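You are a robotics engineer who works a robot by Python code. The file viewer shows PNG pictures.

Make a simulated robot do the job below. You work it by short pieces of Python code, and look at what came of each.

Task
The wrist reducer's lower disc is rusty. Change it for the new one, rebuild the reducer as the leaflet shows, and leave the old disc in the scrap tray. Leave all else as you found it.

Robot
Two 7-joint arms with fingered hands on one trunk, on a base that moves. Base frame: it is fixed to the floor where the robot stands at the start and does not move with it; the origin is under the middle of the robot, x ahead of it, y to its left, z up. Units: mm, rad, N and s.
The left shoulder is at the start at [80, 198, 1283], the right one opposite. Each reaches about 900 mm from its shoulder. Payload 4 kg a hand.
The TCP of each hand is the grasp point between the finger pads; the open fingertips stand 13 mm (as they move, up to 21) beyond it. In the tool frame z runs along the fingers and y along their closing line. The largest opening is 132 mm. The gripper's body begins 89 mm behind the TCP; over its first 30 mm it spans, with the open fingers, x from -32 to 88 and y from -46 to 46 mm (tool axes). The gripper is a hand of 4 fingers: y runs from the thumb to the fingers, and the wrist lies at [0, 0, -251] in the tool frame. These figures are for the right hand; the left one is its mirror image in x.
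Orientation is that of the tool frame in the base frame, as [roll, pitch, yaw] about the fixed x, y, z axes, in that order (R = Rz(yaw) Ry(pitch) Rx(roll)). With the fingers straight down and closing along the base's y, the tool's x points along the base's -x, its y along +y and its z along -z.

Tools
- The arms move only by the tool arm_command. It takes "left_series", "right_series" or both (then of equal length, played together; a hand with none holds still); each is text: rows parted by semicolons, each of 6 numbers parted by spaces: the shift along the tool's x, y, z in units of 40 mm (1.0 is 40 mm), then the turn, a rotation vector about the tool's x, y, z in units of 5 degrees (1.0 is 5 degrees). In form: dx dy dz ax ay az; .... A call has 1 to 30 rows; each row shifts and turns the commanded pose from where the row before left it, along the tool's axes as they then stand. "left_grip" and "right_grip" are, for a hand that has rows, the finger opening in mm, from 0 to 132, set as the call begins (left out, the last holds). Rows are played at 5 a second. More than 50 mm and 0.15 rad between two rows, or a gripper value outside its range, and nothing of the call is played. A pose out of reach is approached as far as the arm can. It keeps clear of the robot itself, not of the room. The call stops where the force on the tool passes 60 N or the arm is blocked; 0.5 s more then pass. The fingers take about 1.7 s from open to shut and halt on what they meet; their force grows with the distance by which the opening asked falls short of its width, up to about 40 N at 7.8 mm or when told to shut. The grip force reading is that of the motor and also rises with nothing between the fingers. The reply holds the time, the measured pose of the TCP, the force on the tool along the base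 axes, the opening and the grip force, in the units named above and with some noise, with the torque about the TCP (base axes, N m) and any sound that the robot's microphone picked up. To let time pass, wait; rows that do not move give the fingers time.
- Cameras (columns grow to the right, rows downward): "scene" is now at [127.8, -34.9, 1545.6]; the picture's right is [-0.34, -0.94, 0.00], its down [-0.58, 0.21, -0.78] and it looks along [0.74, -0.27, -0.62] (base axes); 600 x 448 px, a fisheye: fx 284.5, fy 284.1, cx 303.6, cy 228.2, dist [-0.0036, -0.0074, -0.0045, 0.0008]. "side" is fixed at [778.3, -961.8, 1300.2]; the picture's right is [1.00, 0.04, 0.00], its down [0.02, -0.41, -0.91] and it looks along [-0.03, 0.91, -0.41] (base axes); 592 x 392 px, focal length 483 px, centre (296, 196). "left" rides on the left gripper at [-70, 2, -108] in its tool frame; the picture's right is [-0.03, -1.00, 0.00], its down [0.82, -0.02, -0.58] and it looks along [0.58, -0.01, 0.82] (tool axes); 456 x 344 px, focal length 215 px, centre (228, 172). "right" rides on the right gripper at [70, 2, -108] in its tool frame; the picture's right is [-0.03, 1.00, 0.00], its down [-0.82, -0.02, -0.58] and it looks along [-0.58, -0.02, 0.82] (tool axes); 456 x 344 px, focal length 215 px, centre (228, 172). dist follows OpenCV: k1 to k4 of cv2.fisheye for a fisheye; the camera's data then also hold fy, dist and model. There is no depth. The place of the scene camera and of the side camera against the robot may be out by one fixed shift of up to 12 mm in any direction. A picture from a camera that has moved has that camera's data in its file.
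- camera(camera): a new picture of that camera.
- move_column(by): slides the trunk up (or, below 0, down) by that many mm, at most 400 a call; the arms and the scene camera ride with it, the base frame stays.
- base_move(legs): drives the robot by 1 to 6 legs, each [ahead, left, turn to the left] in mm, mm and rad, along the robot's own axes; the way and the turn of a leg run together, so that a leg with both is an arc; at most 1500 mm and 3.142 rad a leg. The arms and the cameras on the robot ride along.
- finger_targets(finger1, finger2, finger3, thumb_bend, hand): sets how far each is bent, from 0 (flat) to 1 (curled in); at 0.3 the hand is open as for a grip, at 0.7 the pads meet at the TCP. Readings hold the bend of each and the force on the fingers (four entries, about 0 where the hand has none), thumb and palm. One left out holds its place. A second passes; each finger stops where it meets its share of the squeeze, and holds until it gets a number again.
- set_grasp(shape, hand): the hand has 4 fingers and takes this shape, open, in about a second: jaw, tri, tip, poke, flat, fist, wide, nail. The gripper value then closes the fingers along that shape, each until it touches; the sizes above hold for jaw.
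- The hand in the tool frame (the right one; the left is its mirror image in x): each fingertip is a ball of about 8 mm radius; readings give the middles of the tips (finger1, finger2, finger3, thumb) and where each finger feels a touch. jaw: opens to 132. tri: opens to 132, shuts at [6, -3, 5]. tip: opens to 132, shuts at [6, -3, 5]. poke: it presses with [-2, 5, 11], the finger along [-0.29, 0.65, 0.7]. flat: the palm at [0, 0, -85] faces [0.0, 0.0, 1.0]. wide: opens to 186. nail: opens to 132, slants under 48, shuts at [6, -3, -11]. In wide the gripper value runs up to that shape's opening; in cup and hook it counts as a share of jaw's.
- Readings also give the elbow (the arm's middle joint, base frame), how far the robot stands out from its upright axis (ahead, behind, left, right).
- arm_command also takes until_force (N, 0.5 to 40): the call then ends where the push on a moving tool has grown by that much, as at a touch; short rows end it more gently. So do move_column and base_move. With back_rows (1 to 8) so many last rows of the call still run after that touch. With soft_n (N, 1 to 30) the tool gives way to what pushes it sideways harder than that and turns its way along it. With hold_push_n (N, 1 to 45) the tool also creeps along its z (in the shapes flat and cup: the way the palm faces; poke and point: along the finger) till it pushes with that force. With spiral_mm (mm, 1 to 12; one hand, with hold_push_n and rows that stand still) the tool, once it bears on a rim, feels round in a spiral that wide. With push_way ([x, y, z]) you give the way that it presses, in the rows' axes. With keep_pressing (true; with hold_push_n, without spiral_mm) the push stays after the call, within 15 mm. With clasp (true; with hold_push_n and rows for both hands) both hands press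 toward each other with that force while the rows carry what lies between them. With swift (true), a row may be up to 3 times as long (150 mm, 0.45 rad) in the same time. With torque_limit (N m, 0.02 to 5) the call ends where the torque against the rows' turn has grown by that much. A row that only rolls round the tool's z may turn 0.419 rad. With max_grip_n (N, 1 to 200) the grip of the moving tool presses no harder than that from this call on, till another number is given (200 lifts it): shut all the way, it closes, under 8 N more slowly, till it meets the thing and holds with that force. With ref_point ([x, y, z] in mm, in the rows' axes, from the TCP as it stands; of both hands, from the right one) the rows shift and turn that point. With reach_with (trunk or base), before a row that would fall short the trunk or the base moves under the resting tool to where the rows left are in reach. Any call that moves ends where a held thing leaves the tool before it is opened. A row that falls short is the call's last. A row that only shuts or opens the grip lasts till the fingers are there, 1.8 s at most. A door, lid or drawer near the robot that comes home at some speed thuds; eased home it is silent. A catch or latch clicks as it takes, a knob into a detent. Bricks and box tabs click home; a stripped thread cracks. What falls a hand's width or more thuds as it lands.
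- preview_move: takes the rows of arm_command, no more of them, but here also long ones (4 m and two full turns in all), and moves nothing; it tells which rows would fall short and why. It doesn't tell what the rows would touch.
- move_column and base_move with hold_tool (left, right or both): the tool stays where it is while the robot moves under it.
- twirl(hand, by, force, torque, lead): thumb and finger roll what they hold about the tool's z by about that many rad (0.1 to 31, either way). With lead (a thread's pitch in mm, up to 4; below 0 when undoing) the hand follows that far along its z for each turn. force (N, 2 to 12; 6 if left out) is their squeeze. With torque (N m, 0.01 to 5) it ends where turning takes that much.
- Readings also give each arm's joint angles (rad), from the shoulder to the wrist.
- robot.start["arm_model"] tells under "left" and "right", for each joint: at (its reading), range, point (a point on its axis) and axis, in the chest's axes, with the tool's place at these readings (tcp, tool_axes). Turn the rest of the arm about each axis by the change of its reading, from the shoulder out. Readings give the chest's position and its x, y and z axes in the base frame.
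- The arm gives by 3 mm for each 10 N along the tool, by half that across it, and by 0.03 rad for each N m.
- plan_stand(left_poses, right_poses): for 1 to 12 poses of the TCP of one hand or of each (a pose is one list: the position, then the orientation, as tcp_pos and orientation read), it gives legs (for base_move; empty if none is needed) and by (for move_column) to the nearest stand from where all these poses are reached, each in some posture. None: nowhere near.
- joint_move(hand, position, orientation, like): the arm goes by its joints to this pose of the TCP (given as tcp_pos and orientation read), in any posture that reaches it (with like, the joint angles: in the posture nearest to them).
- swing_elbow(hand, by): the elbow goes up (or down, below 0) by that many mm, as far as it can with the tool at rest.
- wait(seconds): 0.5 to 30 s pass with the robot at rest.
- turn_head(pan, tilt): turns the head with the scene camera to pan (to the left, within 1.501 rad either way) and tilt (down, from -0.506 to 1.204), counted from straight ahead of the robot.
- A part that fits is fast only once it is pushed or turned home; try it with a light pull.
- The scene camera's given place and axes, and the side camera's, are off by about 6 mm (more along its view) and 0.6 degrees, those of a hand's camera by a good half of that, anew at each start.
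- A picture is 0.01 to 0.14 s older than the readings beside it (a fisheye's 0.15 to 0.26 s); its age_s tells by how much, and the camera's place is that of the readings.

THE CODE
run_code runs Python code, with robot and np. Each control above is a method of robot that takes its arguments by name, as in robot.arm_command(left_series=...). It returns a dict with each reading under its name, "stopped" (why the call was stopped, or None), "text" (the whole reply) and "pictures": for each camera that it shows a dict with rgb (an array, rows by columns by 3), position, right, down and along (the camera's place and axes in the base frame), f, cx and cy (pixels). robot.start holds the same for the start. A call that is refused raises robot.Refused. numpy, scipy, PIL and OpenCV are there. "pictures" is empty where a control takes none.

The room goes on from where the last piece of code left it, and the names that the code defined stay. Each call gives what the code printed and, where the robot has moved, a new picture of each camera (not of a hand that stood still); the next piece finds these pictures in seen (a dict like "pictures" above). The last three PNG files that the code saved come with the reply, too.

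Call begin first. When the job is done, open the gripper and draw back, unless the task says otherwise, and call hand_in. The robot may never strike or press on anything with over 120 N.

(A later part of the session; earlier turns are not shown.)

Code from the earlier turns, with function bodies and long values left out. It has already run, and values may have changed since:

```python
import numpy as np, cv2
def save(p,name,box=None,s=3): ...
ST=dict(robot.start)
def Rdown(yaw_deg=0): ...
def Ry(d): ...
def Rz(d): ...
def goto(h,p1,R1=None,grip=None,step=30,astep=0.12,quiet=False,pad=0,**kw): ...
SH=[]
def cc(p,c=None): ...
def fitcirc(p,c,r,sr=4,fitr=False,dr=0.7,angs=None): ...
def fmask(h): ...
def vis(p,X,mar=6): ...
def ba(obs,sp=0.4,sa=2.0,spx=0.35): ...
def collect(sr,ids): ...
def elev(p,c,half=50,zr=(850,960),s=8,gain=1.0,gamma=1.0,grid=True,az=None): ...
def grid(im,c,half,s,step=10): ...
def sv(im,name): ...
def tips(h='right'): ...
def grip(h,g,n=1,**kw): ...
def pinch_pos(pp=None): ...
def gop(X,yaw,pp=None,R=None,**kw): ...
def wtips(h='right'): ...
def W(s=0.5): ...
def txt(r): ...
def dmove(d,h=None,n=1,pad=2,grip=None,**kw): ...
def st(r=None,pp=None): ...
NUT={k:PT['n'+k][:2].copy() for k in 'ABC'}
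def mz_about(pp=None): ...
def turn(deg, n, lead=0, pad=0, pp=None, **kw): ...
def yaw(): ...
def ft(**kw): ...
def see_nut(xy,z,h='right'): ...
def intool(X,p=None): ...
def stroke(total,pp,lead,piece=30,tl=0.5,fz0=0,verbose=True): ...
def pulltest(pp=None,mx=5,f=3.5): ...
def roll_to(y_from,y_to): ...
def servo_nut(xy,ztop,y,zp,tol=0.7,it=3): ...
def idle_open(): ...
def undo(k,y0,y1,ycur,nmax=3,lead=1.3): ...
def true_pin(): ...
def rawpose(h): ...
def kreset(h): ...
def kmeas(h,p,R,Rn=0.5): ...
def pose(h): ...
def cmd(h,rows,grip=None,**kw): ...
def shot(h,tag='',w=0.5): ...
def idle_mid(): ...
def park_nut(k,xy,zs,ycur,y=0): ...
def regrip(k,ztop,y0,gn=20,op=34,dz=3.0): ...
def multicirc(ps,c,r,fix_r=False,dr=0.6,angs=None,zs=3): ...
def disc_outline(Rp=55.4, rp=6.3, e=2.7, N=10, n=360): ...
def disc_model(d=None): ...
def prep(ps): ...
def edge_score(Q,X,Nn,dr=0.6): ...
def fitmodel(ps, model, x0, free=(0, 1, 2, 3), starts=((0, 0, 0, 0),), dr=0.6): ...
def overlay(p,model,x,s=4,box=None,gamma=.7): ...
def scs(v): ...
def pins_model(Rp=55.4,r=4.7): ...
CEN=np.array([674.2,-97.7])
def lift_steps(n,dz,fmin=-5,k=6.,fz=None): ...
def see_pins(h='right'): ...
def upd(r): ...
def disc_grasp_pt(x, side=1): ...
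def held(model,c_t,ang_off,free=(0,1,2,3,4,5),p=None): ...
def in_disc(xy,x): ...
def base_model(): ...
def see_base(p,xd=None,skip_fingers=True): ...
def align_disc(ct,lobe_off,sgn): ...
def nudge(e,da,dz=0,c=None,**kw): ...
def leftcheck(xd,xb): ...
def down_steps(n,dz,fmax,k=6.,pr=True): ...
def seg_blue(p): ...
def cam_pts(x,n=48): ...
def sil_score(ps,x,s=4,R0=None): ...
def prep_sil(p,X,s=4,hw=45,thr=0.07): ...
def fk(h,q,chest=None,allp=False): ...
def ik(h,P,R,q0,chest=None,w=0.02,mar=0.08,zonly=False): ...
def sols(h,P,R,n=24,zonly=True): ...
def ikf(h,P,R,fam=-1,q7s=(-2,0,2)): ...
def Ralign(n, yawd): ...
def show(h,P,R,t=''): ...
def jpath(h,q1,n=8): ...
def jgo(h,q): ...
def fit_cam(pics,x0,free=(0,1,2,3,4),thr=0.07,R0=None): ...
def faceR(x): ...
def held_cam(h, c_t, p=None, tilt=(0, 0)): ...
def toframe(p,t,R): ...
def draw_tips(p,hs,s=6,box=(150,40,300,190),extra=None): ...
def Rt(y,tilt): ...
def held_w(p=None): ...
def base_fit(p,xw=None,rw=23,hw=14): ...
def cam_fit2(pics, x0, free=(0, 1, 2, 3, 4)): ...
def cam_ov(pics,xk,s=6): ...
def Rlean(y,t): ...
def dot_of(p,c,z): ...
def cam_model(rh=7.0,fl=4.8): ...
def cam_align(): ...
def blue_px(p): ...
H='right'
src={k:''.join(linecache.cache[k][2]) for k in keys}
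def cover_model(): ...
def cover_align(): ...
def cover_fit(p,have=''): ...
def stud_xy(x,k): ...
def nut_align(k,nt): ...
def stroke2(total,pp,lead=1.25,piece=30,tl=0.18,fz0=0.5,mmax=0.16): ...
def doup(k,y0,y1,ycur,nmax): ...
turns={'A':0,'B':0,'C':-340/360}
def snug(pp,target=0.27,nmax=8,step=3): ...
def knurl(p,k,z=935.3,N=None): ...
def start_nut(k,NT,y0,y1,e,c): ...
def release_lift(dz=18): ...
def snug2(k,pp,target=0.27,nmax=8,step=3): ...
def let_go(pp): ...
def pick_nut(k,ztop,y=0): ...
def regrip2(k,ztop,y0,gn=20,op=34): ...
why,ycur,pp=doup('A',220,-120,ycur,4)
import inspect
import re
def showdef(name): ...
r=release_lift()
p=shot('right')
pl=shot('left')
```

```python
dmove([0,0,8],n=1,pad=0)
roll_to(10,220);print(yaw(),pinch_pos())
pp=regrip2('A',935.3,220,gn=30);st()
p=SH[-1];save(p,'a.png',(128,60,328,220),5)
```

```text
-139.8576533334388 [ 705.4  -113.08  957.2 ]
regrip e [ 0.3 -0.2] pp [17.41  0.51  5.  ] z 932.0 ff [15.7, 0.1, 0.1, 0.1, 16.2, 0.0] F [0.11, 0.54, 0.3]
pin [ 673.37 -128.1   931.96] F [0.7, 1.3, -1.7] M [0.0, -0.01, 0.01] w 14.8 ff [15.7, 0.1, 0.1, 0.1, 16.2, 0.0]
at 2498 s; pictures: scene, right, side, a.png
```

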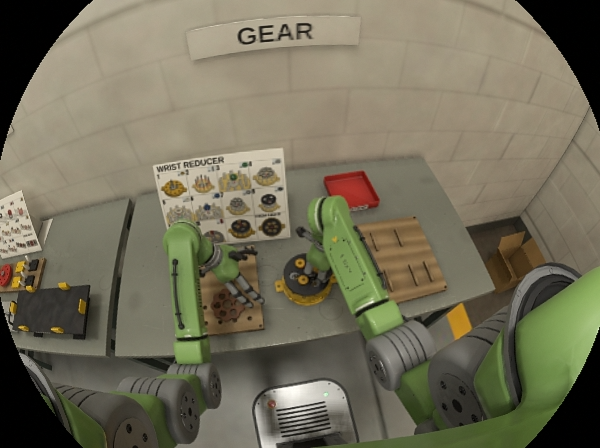

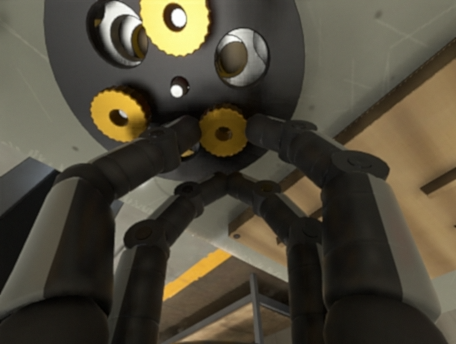

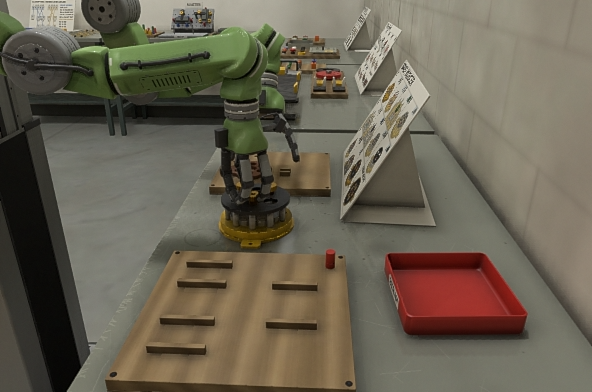

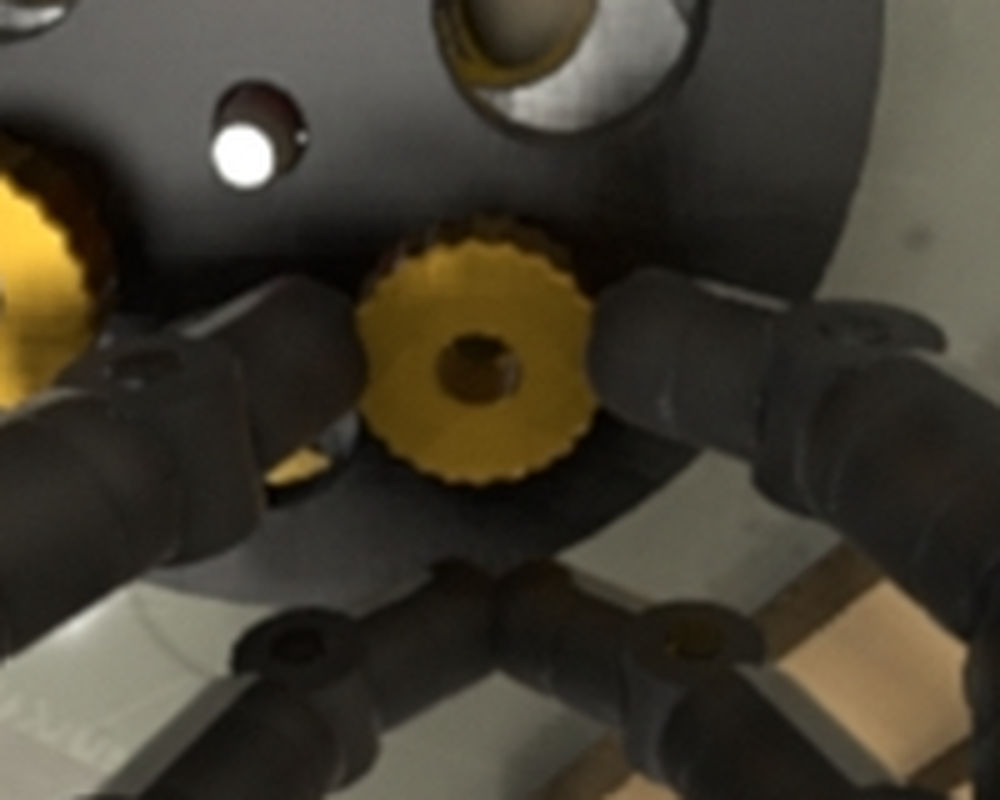

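```python
r=grip(H,0,n=3,max_grip_n=30);st(r)
m=snug2('A',pp);st()
```

```text
pin [ 673.37 -128.1   931.96] F [0.86, 1.43, -0.12] M [0.0, 0.03, -0.03] w 14.8 ff [15.6, 0.0, 0.1, 0.0, 16.1, 0.0]  
start (np.float64(-5.2), np.float64(4.33), -140) 0.04
(np.float64(-6.4), np.float64(3.42), -143) 0.09 [ 1.61  1.72 -0.07] [27.5, 27.7] 
(np.float64(-6.1), np.float64(4.65), -146) 0.06 [ 1.33  2.22 -0.33] [27.6, 28.3] 
(np.float64(-5.7), np.float64(4.18), -149) 0.11 [ 0.35  1.19 -0.08] [26.5, 28.6] 
(np.float64(-5.8), np.float64(4.36), -152) 0.17 [-1.1   1.22 -2.86] [26.6, 28.2] 
(np.float64(-6.3), np.float64(4.19), -155) 0.24 [-0.09  1.16 -1.85] [27.2, 28.9] 
(np.float64(6.5), np.float64(5.86), -158) 0.26 [-0.27 -0.18 -1.62] [28.4, 28.4] 
(np.float64(4.3), np.float64(5.62), -161) 0.31 [-1.02  0.28 -0.81] [28.4, 28.7] 
pin [ 673.13 -127.87  931.65] F [-0.7, 0.2, -1.0] M [-0.01, 0.11, 0.29] w 14.7 ff [28.4, 0.0, 0.0, 0.0, 28.7, 0.0]
at 2511 s; pictures: scene, right, side
```

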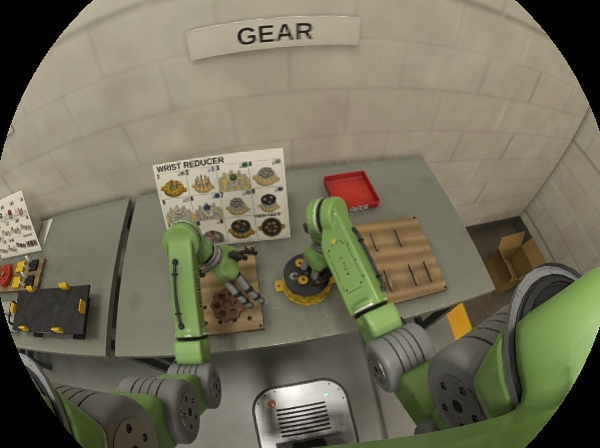

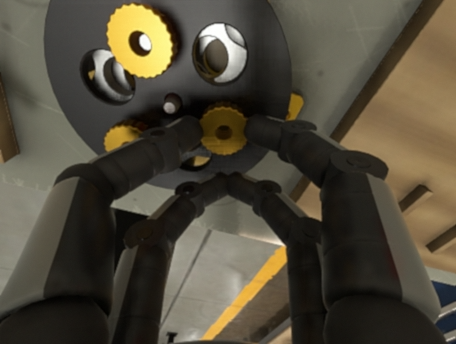

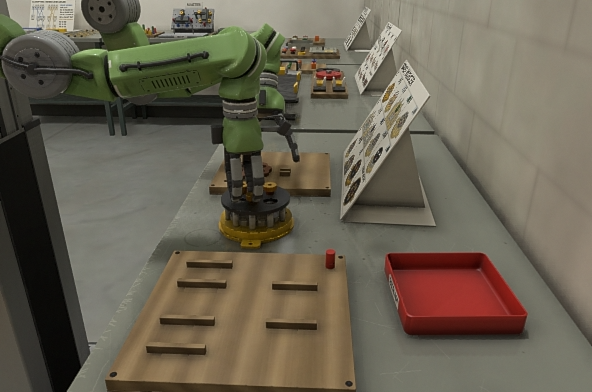

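```python
let_go(pp);st()
dmove([0,0,25],n=2,pad=0)
ya=yaw()%360;print(ya)
roll_to(ya,-31);print(yaw(),pinch_pos())
gop([811,-276,975],-31,pad=1)
gop([811,-276,930],-31,pad=1)
p=shot(H);save(p,'a.png',(128,40,328,220),5)
print(fitcirc(p,[811,-276,900.3],8,sr=9,fitr=True));print(tips())
```

```text
pin [ 673.78 -127.32  932.33] F [-0.09, -0.02, -0.61] M [0.01, 0.03, 0.0] w 35.9 ff [0.1, 0.1, 0.1, 0.0, 0.0, 0.1]  
pin [ 673.49 -127.4   960.35] F [-0.2, 0.5, -0.3] M [-0.04, -0.05, 0.0] w 35.9 ff [0.1, 0.1, 0.0, 0.1, 0.0, 0.1]  
203.2470906411137
-31.037301598446888 [ 641.61 -125.48  985.41]
right p [ 825.89 -285.35  980.23] eul [179.85   0.   148.85] F [0.2, 0.4, 0.2] M [0.02, 0.02, 0.0] w 35.9 gf 0.1 stop None t 2522.7
right p [ 826.   -285.24  935.98] eul [179.85   0.   148.85] F [0.1, -0.8, -0.4] M [0.03, 0.05, -0.01] w 35.9 gf 0.1 stop None t 2523.9
(array([ 815.96, -278.55,  900.3 ]), np.float64(7.939685362661802), np.float64(1.3705915758524319))
[[ 18.2  24.7   4.8]
 [-18.3  24.8   4.5]
 [-18.4 -25.2   4.8]
 [ 19.1 -25.9   4.7]]
at 2524 s; pictures: scene, right, side, a.png
```

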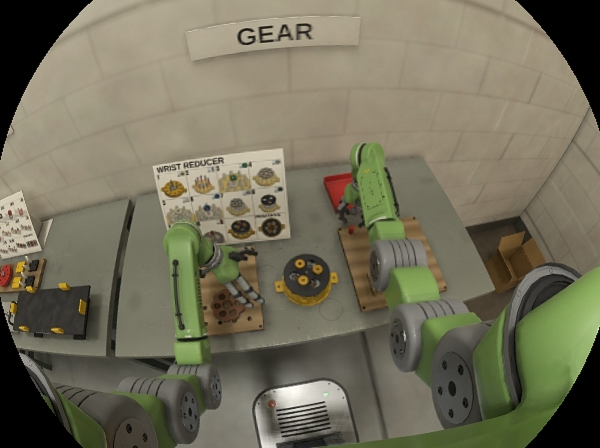

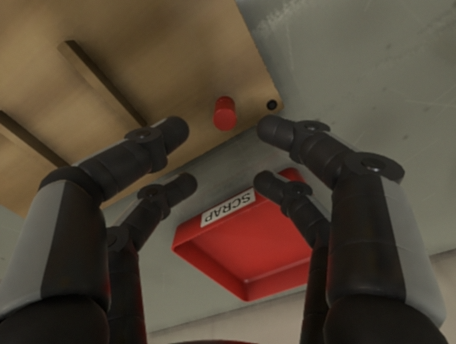

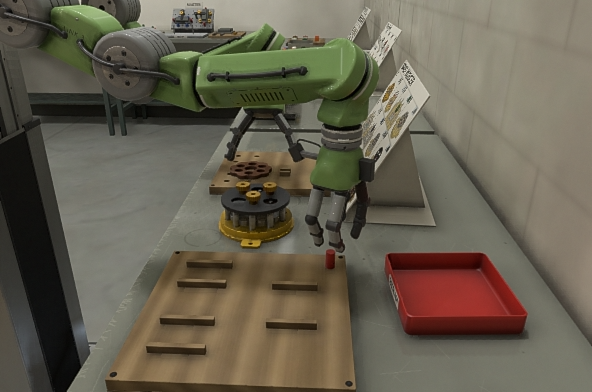

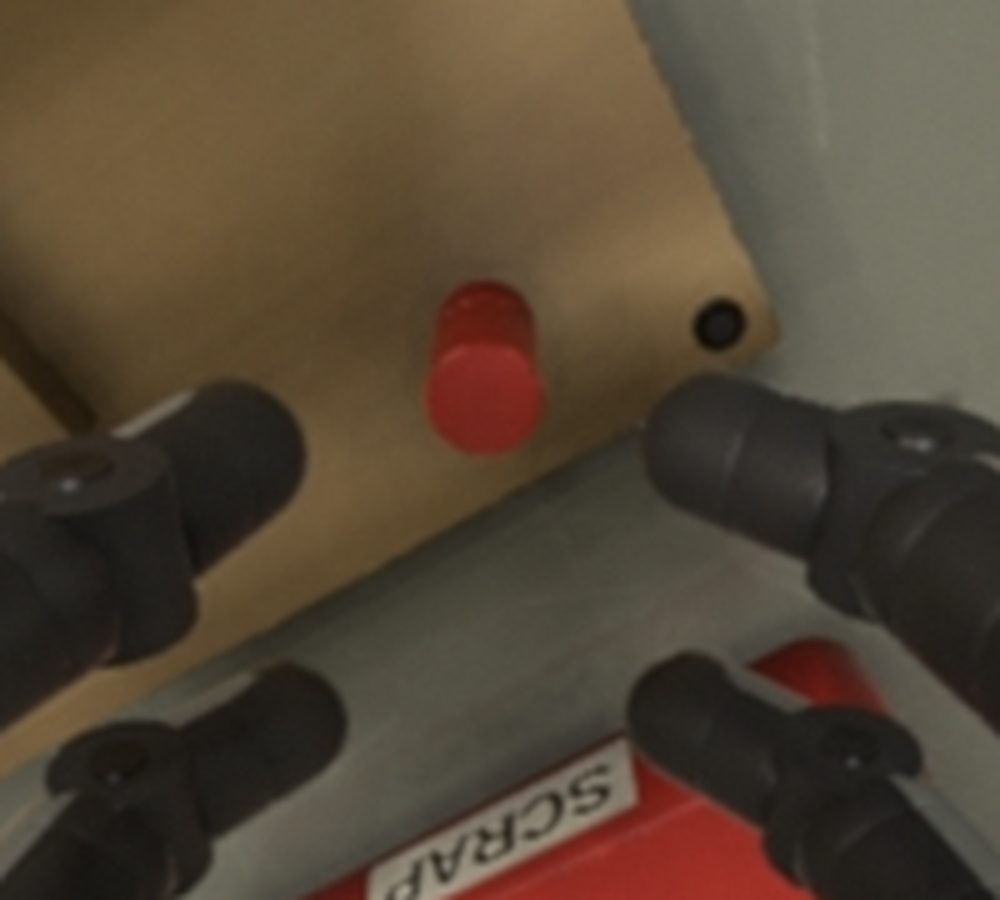

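```python
CAP=np.array([816.0,-278.5])
def see_cap(xy,z,sr=3):
    p=shot(H);c,r_,s=fitcirc(p,[xy[0],xy[1],z],8,sr=sr);return c,s,p
gop([*CAP,915],-31,grip=28,pad=3,quiet=True)
c,s,p=see_cap(CAP,900.3);print(c,s,pinch_pos())
r=gop([c[0],c[1],897.2],-31,step=4,quiet=True,until_force=3);st(r)
c,s,p=see_cap(c,900.3);print(c,s,pinch_pos(),intool(c));print(tips())
save(p,'a.png',(148,70,308,200),6)
```

```text
[ 815.32 -278.46  900.3 ] 1.4015026042956644 [ 816.01 -278.06  914.74]
pin [ 815.67 -278.03  897.06] F [0.7, -1.1, -0.3] M [-0.01, 0.0, 0.0] w 29.2 ff [0.1, 0.1, 0.0, 0.0, 0.1, 0.1]  
[ 815.01 -278.85  900.3 ] 1.4471730323174394 [ 815.65 -278.07  896.98] [18.15 -1.    1.68]
[[ 17.9  22.2   4.3]
 [-17.5  22.2   5.6]
 [-18.1 -22.1   4.5]
 [ 18.8 -21.6   5.8]]
at 2528 s; pictures: scene, right, side, a.png
```

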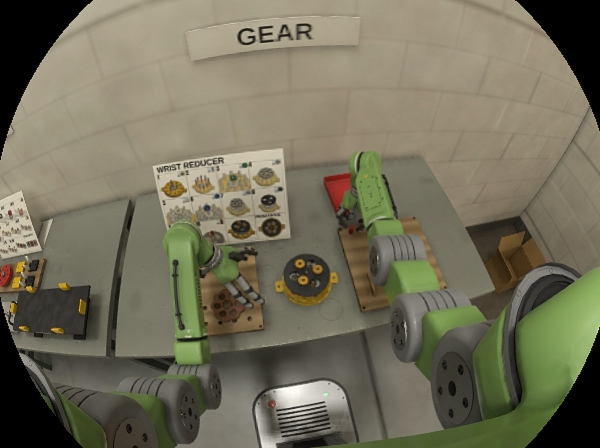

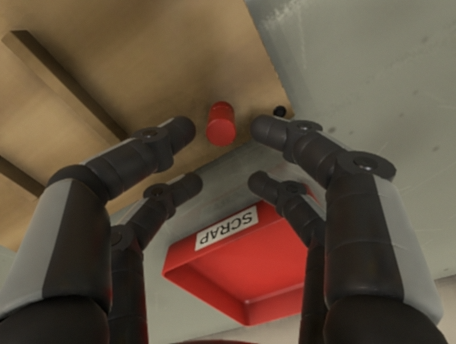

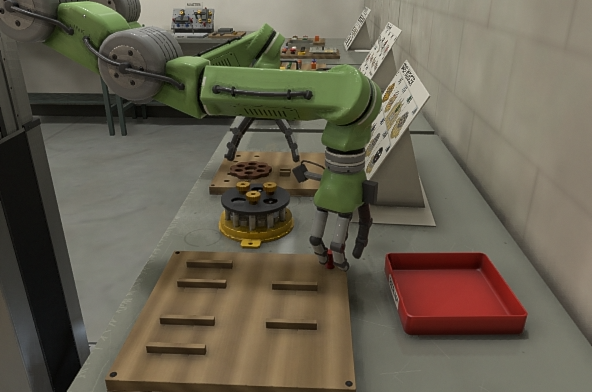

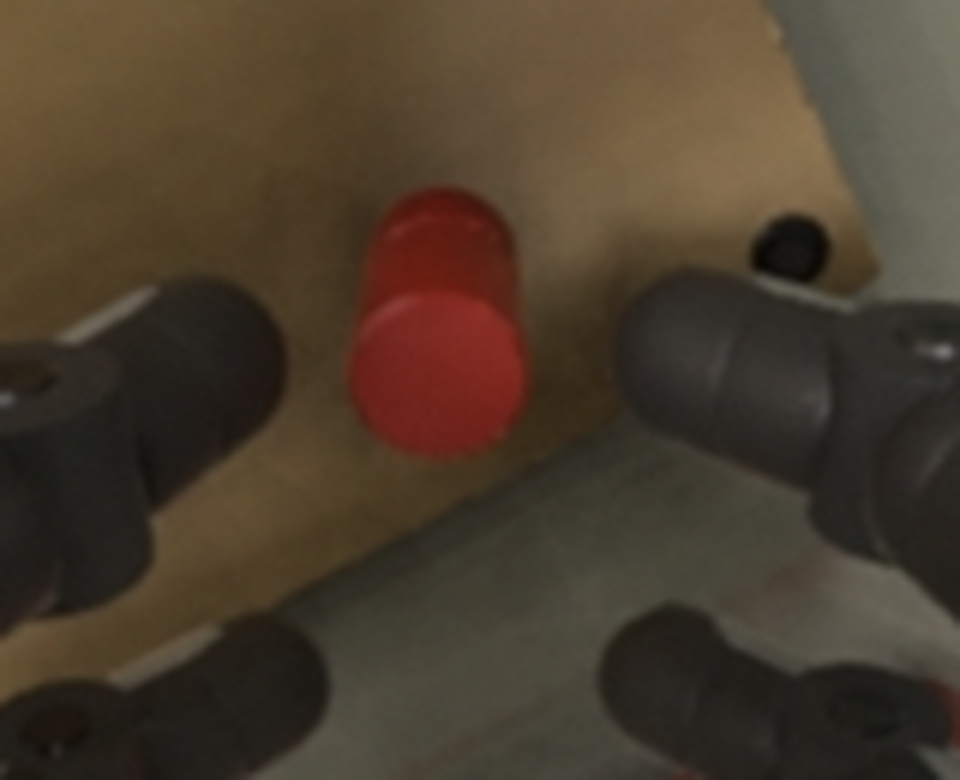

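```python
r=dmove([-0.8,-0.8,-0.2],pad=2)
c,s,p=see_cap(c,900.3);print(c,s,pinch_pos(),intool(c))
r=grip(H,20,n=3);r=grip(H,0,n=8,max_grip_n=12);st(r)
c,s,p=see_cap(c,900.3,sr=2);print(c,s,pinch_pos(),intool(c));print(tips())
r=grip(H,0,n=6,max_grip_n=25);st(r)
c,s,p=see_cap(c,900.3,sr=2);print(c,s,pinch_pos(),intool(c));print(tips())
save(p,'a.png',(148,70,308,200),6)
```

```text
[ 815.2  -278.62  900.3 ] 1.4540812765111713 [ 814.75 -279.42  896.61] [18.03  0.92  1.31]
pin [ 814.75 -279.42  896.61] F [0.09, 0.18, 0.14] M [-0.01, 0.03, -0.02] w 6.2 ff [11.4, 0.0, 0.1, 0.1, 11.4, 0.1]  
[ 814.96 -279.14  900.3 ] 1.4939406499621366 [ 814.75 -279.42  896.61] [17.97  0.35  1.31]
[[ 17.1  13.3   4.9]
 [-18.8   4.2   3.7]
 [-17.5  -5.4   3.7]
 [ 18.1 -12.3   4.9]]
pin [ 814.75 -279.42  896.61] F [0.07, -0.06, 0.08] M [0.04, -0.02, -0.03] w 6.5 ff [24.0, 0.0, 0.0, 0.0, 23.9, 0.0]  
[ 815.2  -278.92  900.3 ] 1.410353589389572 [ 814.75 -279.42  896.61] [17.88  0.66  1.31]
[[ 17.1  13.3   4.9]
 [-18.1   5.2   3.5]
 [-18.2  -4.6   2.7]
 [ 18.3 -12.8   4.9]]
at 2535 s; pictures: scene, right, side, a.png
```

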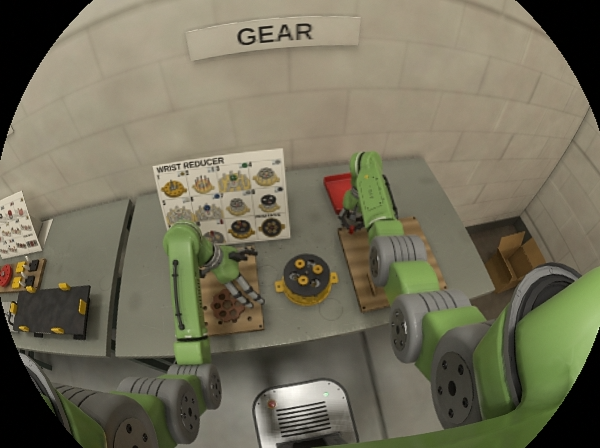

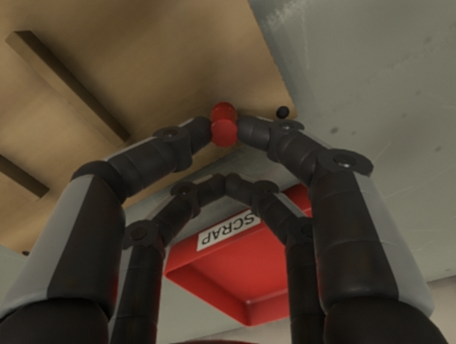

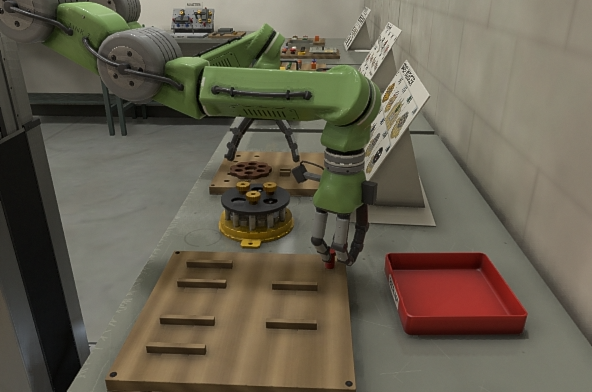

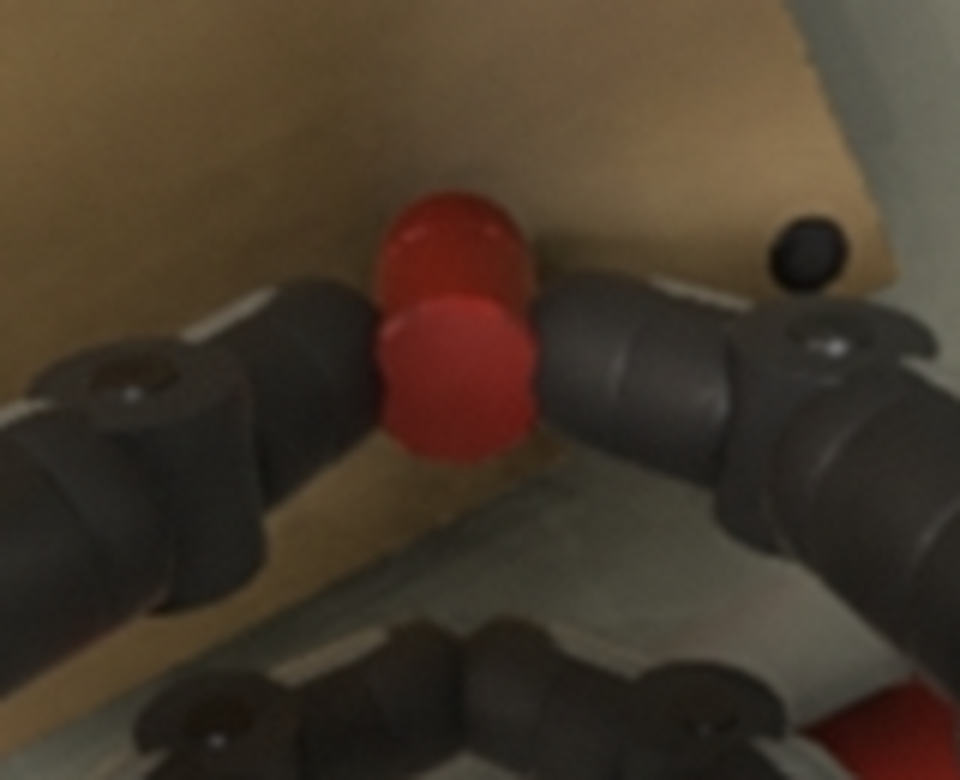

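```python
P_cap0=SH[-1]
r=dmove([0,0,10],n=3,pad=1);st(r)
p=shot(H);zt=pinch_pos()[2]+3.7;c,_,s=fitcirc(p,[*pinch_pos()[:2],zt],8,sr=2);print(intool(c),s)
r=dmove([0,0,75],n=5,pad=0);st(r)
PC=np.array([17.9,0.5,5])
gop([673.7,-97.6,982],-31,pp=PC,step=20,pad=1,quiet=True)
gop([673.7,-97.6,964],-31,pp=PC,step=6,pad=1,quiet=True);st(pp=PC)
goto('left',[674,30,950],Rz(90)@Ry(28)@Rdown(),pad=1)
pr=shot(H);pl=shot('left')
save(pr,'a.png',(148,50,308,180),6)
sv(elev(pl,CEN,40,(905,980)),'b.png')
```

```text
pin [ 814.79 -279.32  906.56] F [-0.2, 0.0, 0.5] M [-0.04, 0.02, -0.02] w 6.5 ff [24.1, 0.1, 0.0, 0.1, 24.0, 0.0]  
[17.89  0.57  1.3 ] 1.4666433805113508
pin [ 815.22 -278.93  981.03] F [0.2, -0.3, -0.4] M [0.0, 0.01, -0.01] w 6.5 ff [24.1, 0.1, 0.1, 0.0, 24.1, 0.0]  
pin [673.38 -97.94 963.84] F [-0.1, 0.1, 0.0] M [-0.01, 0.0, -0.04] w 6.5 ff [24.0, 0.0, 0.1, 0.1, 24.0, 0.1]  
left p [674.02  29.77 949.74] eul [179.97 -28.02 -89.9 ] F [0.3, 0.1, -0.3] M [0.03, 0.01, -0.01] w 132.0 gf 0.0 stop None t 2543.6
at 2545 s; pictures: scene, right, left, side, a.png, b.png
```

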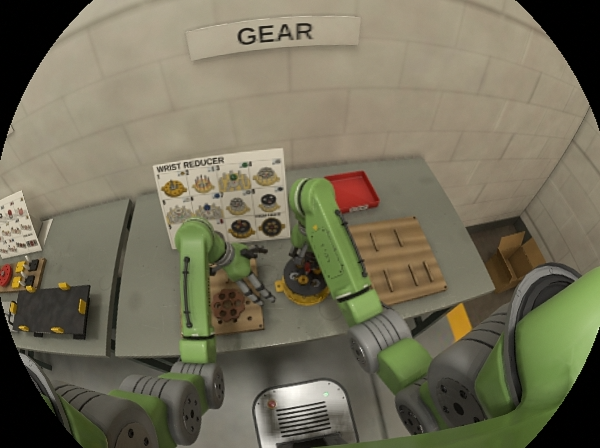

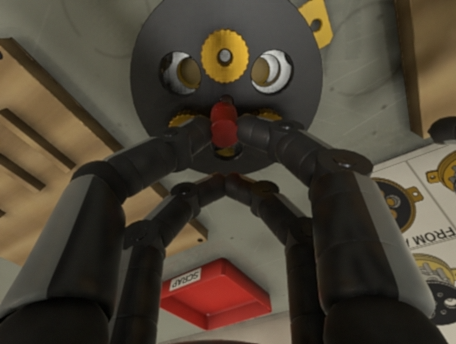

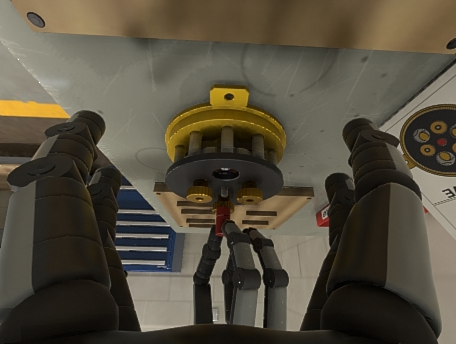

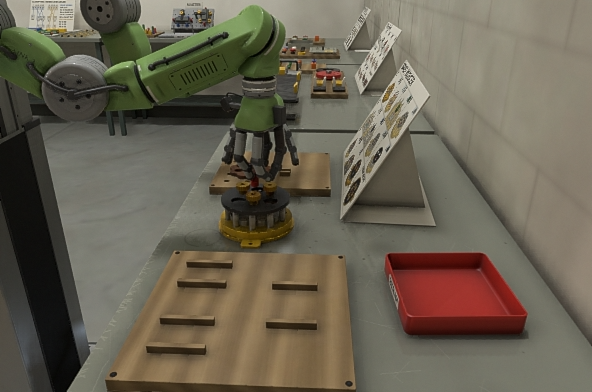

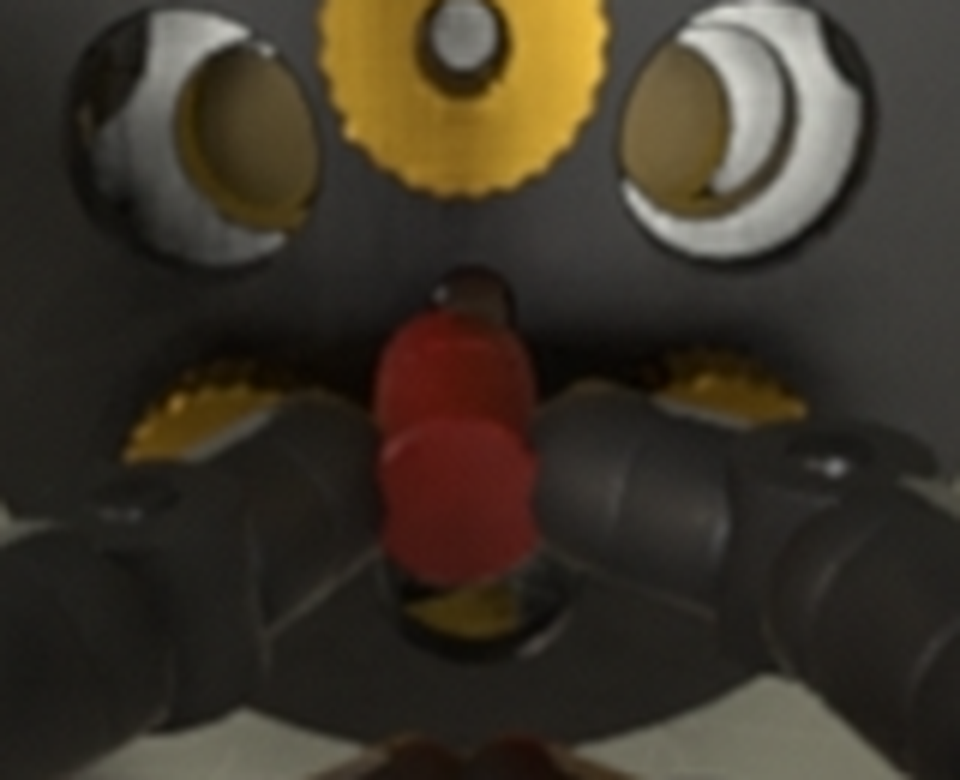

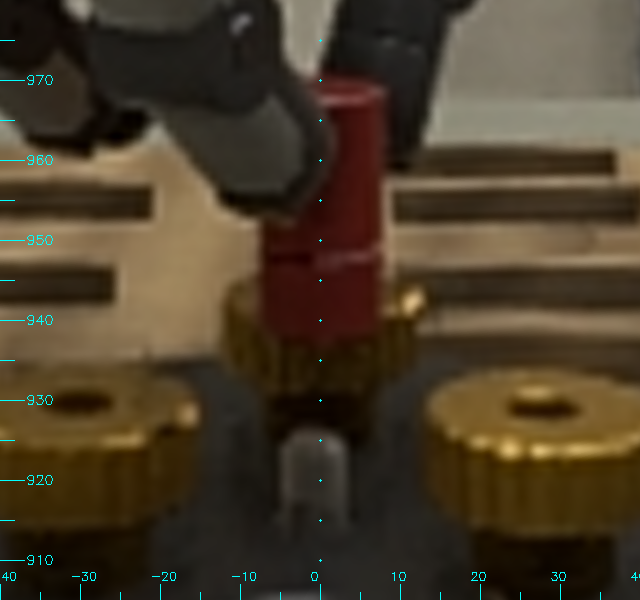

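```python
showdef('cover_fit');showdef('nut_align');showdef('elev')
r=gop([674.7,-97.0,956],-31,pp=PC,step=3,pad=2,quiet=True,until_force=2);st(r,pp=PC)
pr=shot(H);pl=shot('left')
x,s,M=cover_fit(pr);print('cover',x,s,'pin',pinch_pos(PC))
save(pr,'a.png',(168,60,288,160),8)
sv(elev(pl,CEN,25,(910,970)),'b.png')
```

```text
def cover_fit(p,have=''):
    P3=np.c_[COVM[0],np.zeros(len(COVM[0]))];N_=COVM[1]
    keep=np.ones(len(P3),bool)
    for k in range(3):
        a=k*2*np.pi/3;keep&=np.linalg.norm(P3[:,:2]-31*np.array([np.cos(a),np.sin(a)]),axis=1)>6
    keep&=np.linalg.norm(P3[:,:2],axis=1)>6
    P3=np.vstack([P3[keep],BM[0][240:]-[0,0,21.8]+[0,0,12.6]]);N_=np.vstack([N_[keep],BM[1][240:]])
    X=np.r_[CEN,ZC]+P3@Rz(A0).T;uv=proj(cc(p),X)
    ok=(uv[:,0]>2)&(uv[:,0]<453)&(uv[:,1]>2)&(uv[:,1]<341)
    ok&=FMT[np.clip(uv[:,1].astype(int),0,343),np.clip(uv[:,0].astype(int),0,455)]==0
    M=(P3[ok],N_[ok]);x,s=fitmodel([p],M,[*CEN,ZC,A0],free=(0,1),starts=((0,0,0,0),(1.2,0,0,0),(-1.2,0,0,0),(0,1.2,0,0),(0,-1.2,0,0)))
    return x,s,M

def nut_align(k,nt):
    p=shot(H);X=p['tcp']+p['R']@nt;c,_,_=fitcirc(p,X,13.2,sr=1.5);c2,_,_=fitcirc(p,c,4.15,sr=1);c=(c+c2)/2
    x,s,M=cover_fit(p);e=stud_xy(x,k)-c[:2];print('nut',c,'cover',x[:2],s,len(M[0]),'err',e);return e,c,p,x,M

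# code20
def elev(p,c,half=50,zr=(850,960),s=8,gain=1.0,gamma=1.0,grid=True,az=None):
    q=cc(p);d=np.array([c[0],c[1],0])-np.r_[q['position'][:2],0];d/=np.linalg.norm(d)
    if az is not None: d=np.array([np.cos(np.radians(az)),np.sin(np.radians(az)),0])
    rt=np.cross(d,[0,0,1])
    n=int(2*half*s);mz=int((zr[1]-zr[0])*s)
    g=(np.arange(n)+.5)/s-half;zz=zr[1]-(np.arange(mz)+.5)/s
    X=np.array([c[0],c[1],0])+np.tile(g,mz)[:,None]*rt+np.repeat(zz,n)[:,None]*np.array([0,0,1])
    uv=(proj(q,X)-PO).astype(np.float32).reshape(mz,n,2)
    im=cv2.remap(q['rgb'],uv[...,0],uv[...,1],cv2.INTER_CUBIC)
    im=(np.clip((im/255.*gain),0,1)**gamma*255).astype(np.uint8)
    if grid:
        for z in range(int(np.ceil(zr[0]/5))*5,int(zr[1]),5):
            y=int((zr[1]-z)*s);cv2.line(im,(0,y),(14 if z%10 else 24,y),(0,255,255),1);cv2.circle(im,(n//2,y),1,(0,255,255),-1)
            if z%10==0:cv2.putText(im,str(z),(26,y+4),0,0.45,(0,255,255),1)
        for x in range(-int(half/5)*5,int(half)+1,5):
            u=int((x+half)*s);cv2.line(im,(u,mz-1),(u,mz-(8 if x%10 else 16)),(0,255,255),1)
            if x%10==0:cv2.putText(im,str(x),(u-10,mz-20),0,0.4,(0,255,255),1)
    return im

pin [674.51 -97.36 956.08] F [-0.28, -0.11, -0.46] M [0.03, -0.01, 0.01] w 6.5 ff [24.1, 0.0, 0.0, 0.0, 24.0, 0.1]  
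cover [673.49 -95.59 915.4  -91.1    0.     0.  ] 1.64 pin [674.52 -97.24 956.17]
at 2547 s; pictures: scene, right, side, a.png, b.png
```

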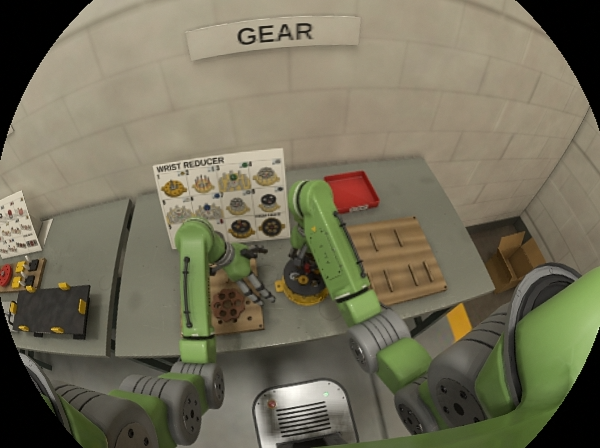

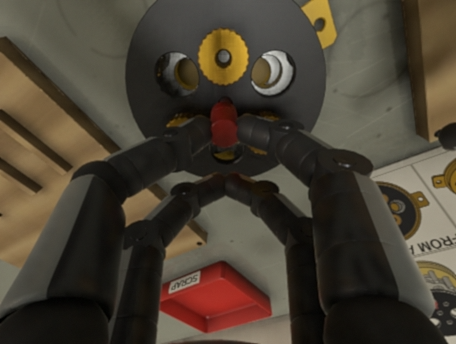

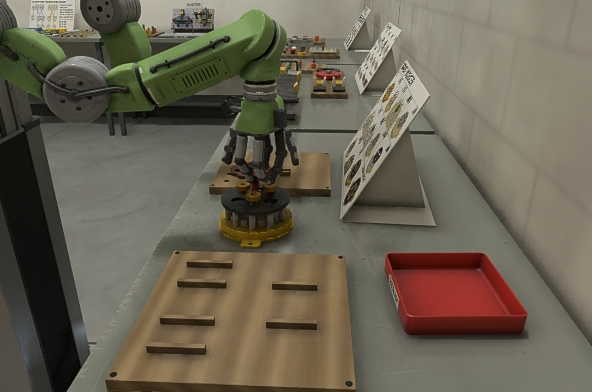

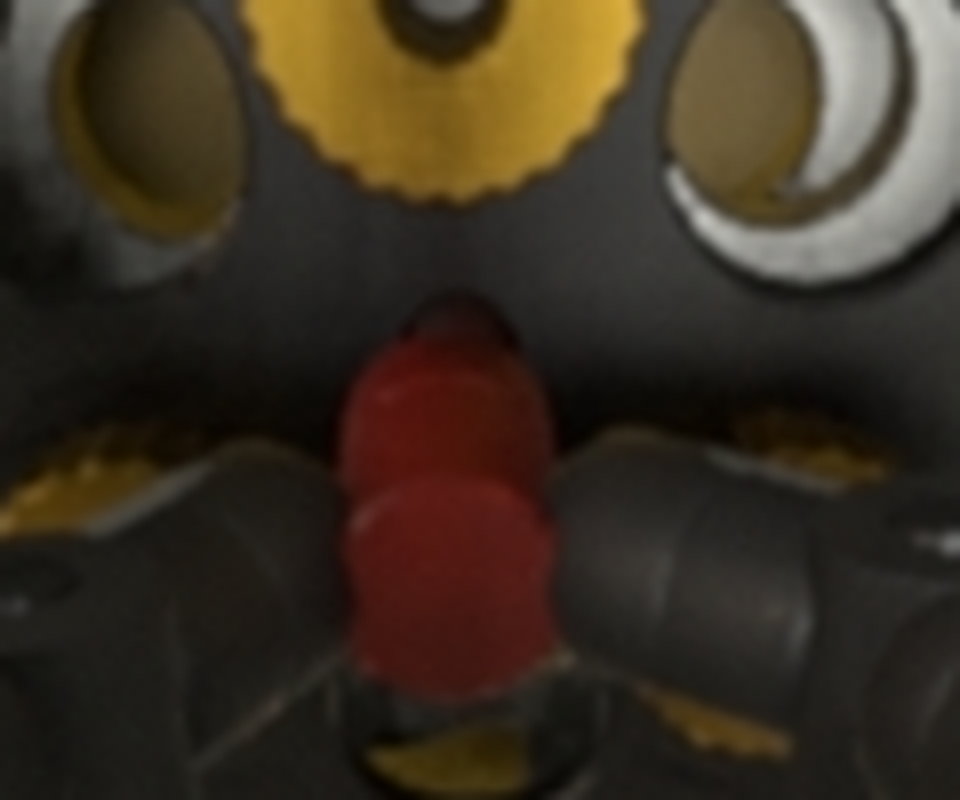

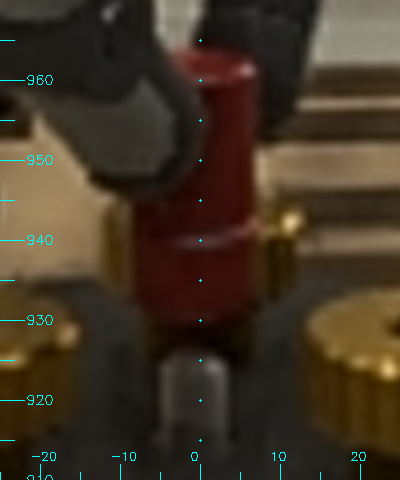

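```python
def cap_meas():
    pr=shot(H);x,s,M=cover_fit(pr)
    pc=pr['tcp']+pr['R']@PC
    top,_,s1=fitcirc(pr,[pc[0],pc[1],pc[2]+3.7],8,sr=1.5)
    bot,_,s2=fitcirc(pr,[pc[0],pc[1],pc[2]+3.7-29],8,sr=2,angs=np.arange(149-75,149+76,5))
    print('cover',x[:2].round(2),s,'top',top.round(2),'bot',bot.round(2),'err',(x[:2]-bot[:2]).round(2))
    return pr,x,top,bot
r=dmove([-0.3,1.1,-1.5],pad=2);st(r,pp=PC)
pr,x,top,bot=cap_meas();pl=shot('left')
save(pr,'a.png',(168,60,288,160),8)
sv(elev(pl,CEN,25,(910,970),s=12,gamma=0.7),'b.png')
```

```text
pin [674.34 -96.09 954.66] F [0.38, 0.27, 0.25] M [-0.01, 0.01, -0.02] w 6.5 ff [24.1, 0.0, 0.0, 0.1, 24.0, 0.1]  
cover [672.82 -95.79] 1.64 top [674.55 -96.04 958.3 ] bot [674.17 -96.52 929.3 ] err [-1.35  0.73]
at 2548 s; pictures: scene, side, a.png, b.png
```

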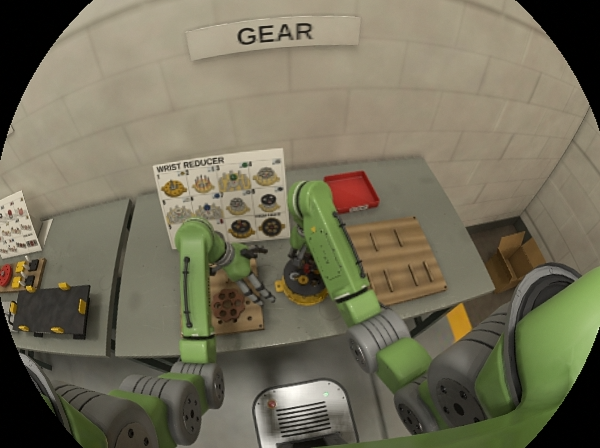

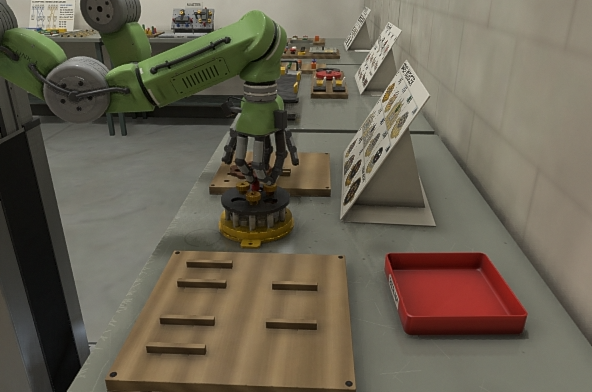

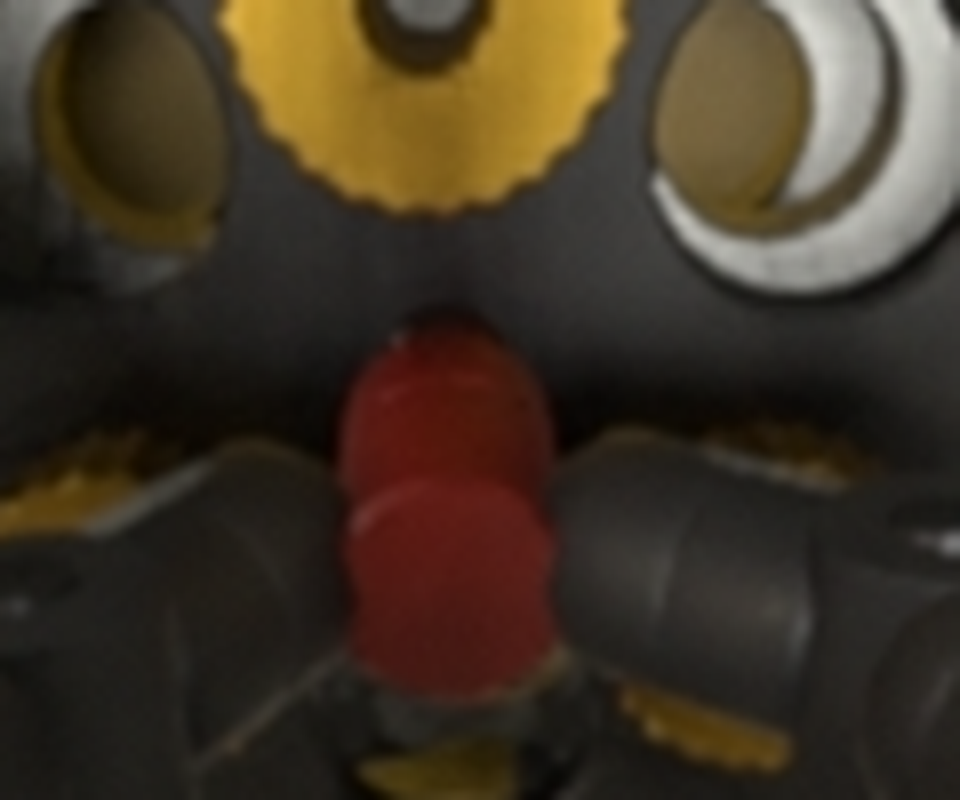

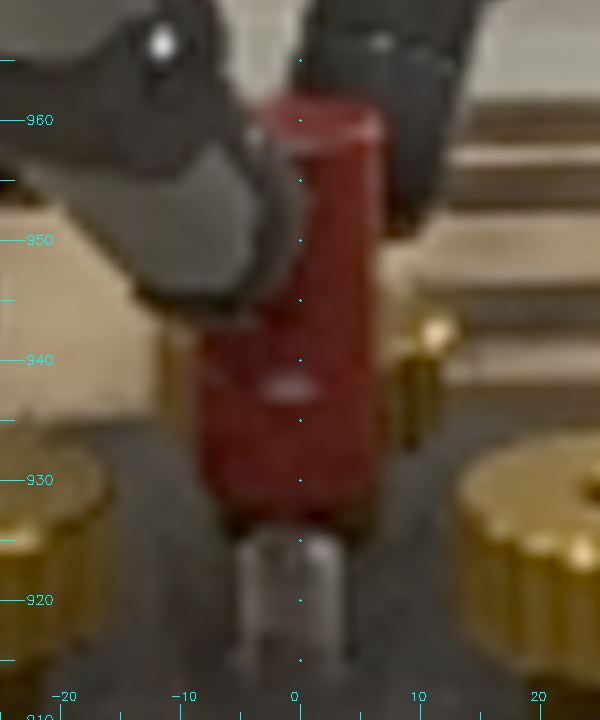

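```python
r=dmove([-0.5,0.3,-0.8],pad=2);st(r,pp=PC)
r=down_steps(7,1.0,2.5)
pr,x,top,bot=cap_meas();pl=shot('left')
save(pr,'a.png',(168,60,288,160),8)
sv(elev(pl,CEN,25,(910,970),s=12,gamma=0.7),'b.png')
```

```text
pin [673.71 -95.84 953.83] F [-0.44, 0.17, 0.34] M [0.01, 0.02, 0.01] w 6.5 ff [24.1, 0.0, 0.1, 0.0, 24.1, 0.0]  
pin [673.38 -96.3  952.81] F [-0.16, -0.33, -0.22] M [-0.02, 0.0, 0.0] w 6.5 ff [24.1, 0.2, 0.0, 0.0, 24.1, 0.1]  
pin [673.41 -96.29 951.66] F [-0.16, 0.08, 0.43] M [0.0, 0.03, -0.01] w 6.5 ff [24.1, 0.1, 0.1, 0.0, 24.1, 0.0]  
pin [673.41 -96.29 950.66] F [0.31, -0.33, -0.08] M [0.01, 0.01, 0.0] w 6.6 ff [24.1, 0.1, 0.0, 0.0, 24.0, 0.1]  
pin [673.51 -96.14 949.72] F [-0.06, 0.69, -0.06] M [0.01, 0.01, -0.01] w 6.4 ff [24.1, 0.0, 0.0, 0.0, 24.0, 0.0]  
pin [673.43 -96.2  948.66] F [0.27, 0.05, 0.19] M [0.03, 0.01, -0.04] w 6.4 ff [24.1, 0.1, 0.0, 0.1, 24.1, 0.0]  
pin [673.39 -96.23 947.63] F [0.59, -0.35, 0.56] M [0.03, -0.03, -0.01] w 6.4 ff [24.2, 0.0, 0.0, 0.1, 24.4, 0.1]  
pin [673.36 -96.33 946.42] F [0.44, -0.23, 0.31] M [-0.02, -0.01, 0.01] w 6.4 ff [24.4, 0.0, 0.0, 0.0, 24.0, 0.0]  
cover [673.24 -95.68] 1.52 top [673.86 -96.07 950.13] bot [674.16 -97.03 921.13] err [-0.92  1.35]
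at 2555 s; pictures: scene, right, side, a.png, b.png
```

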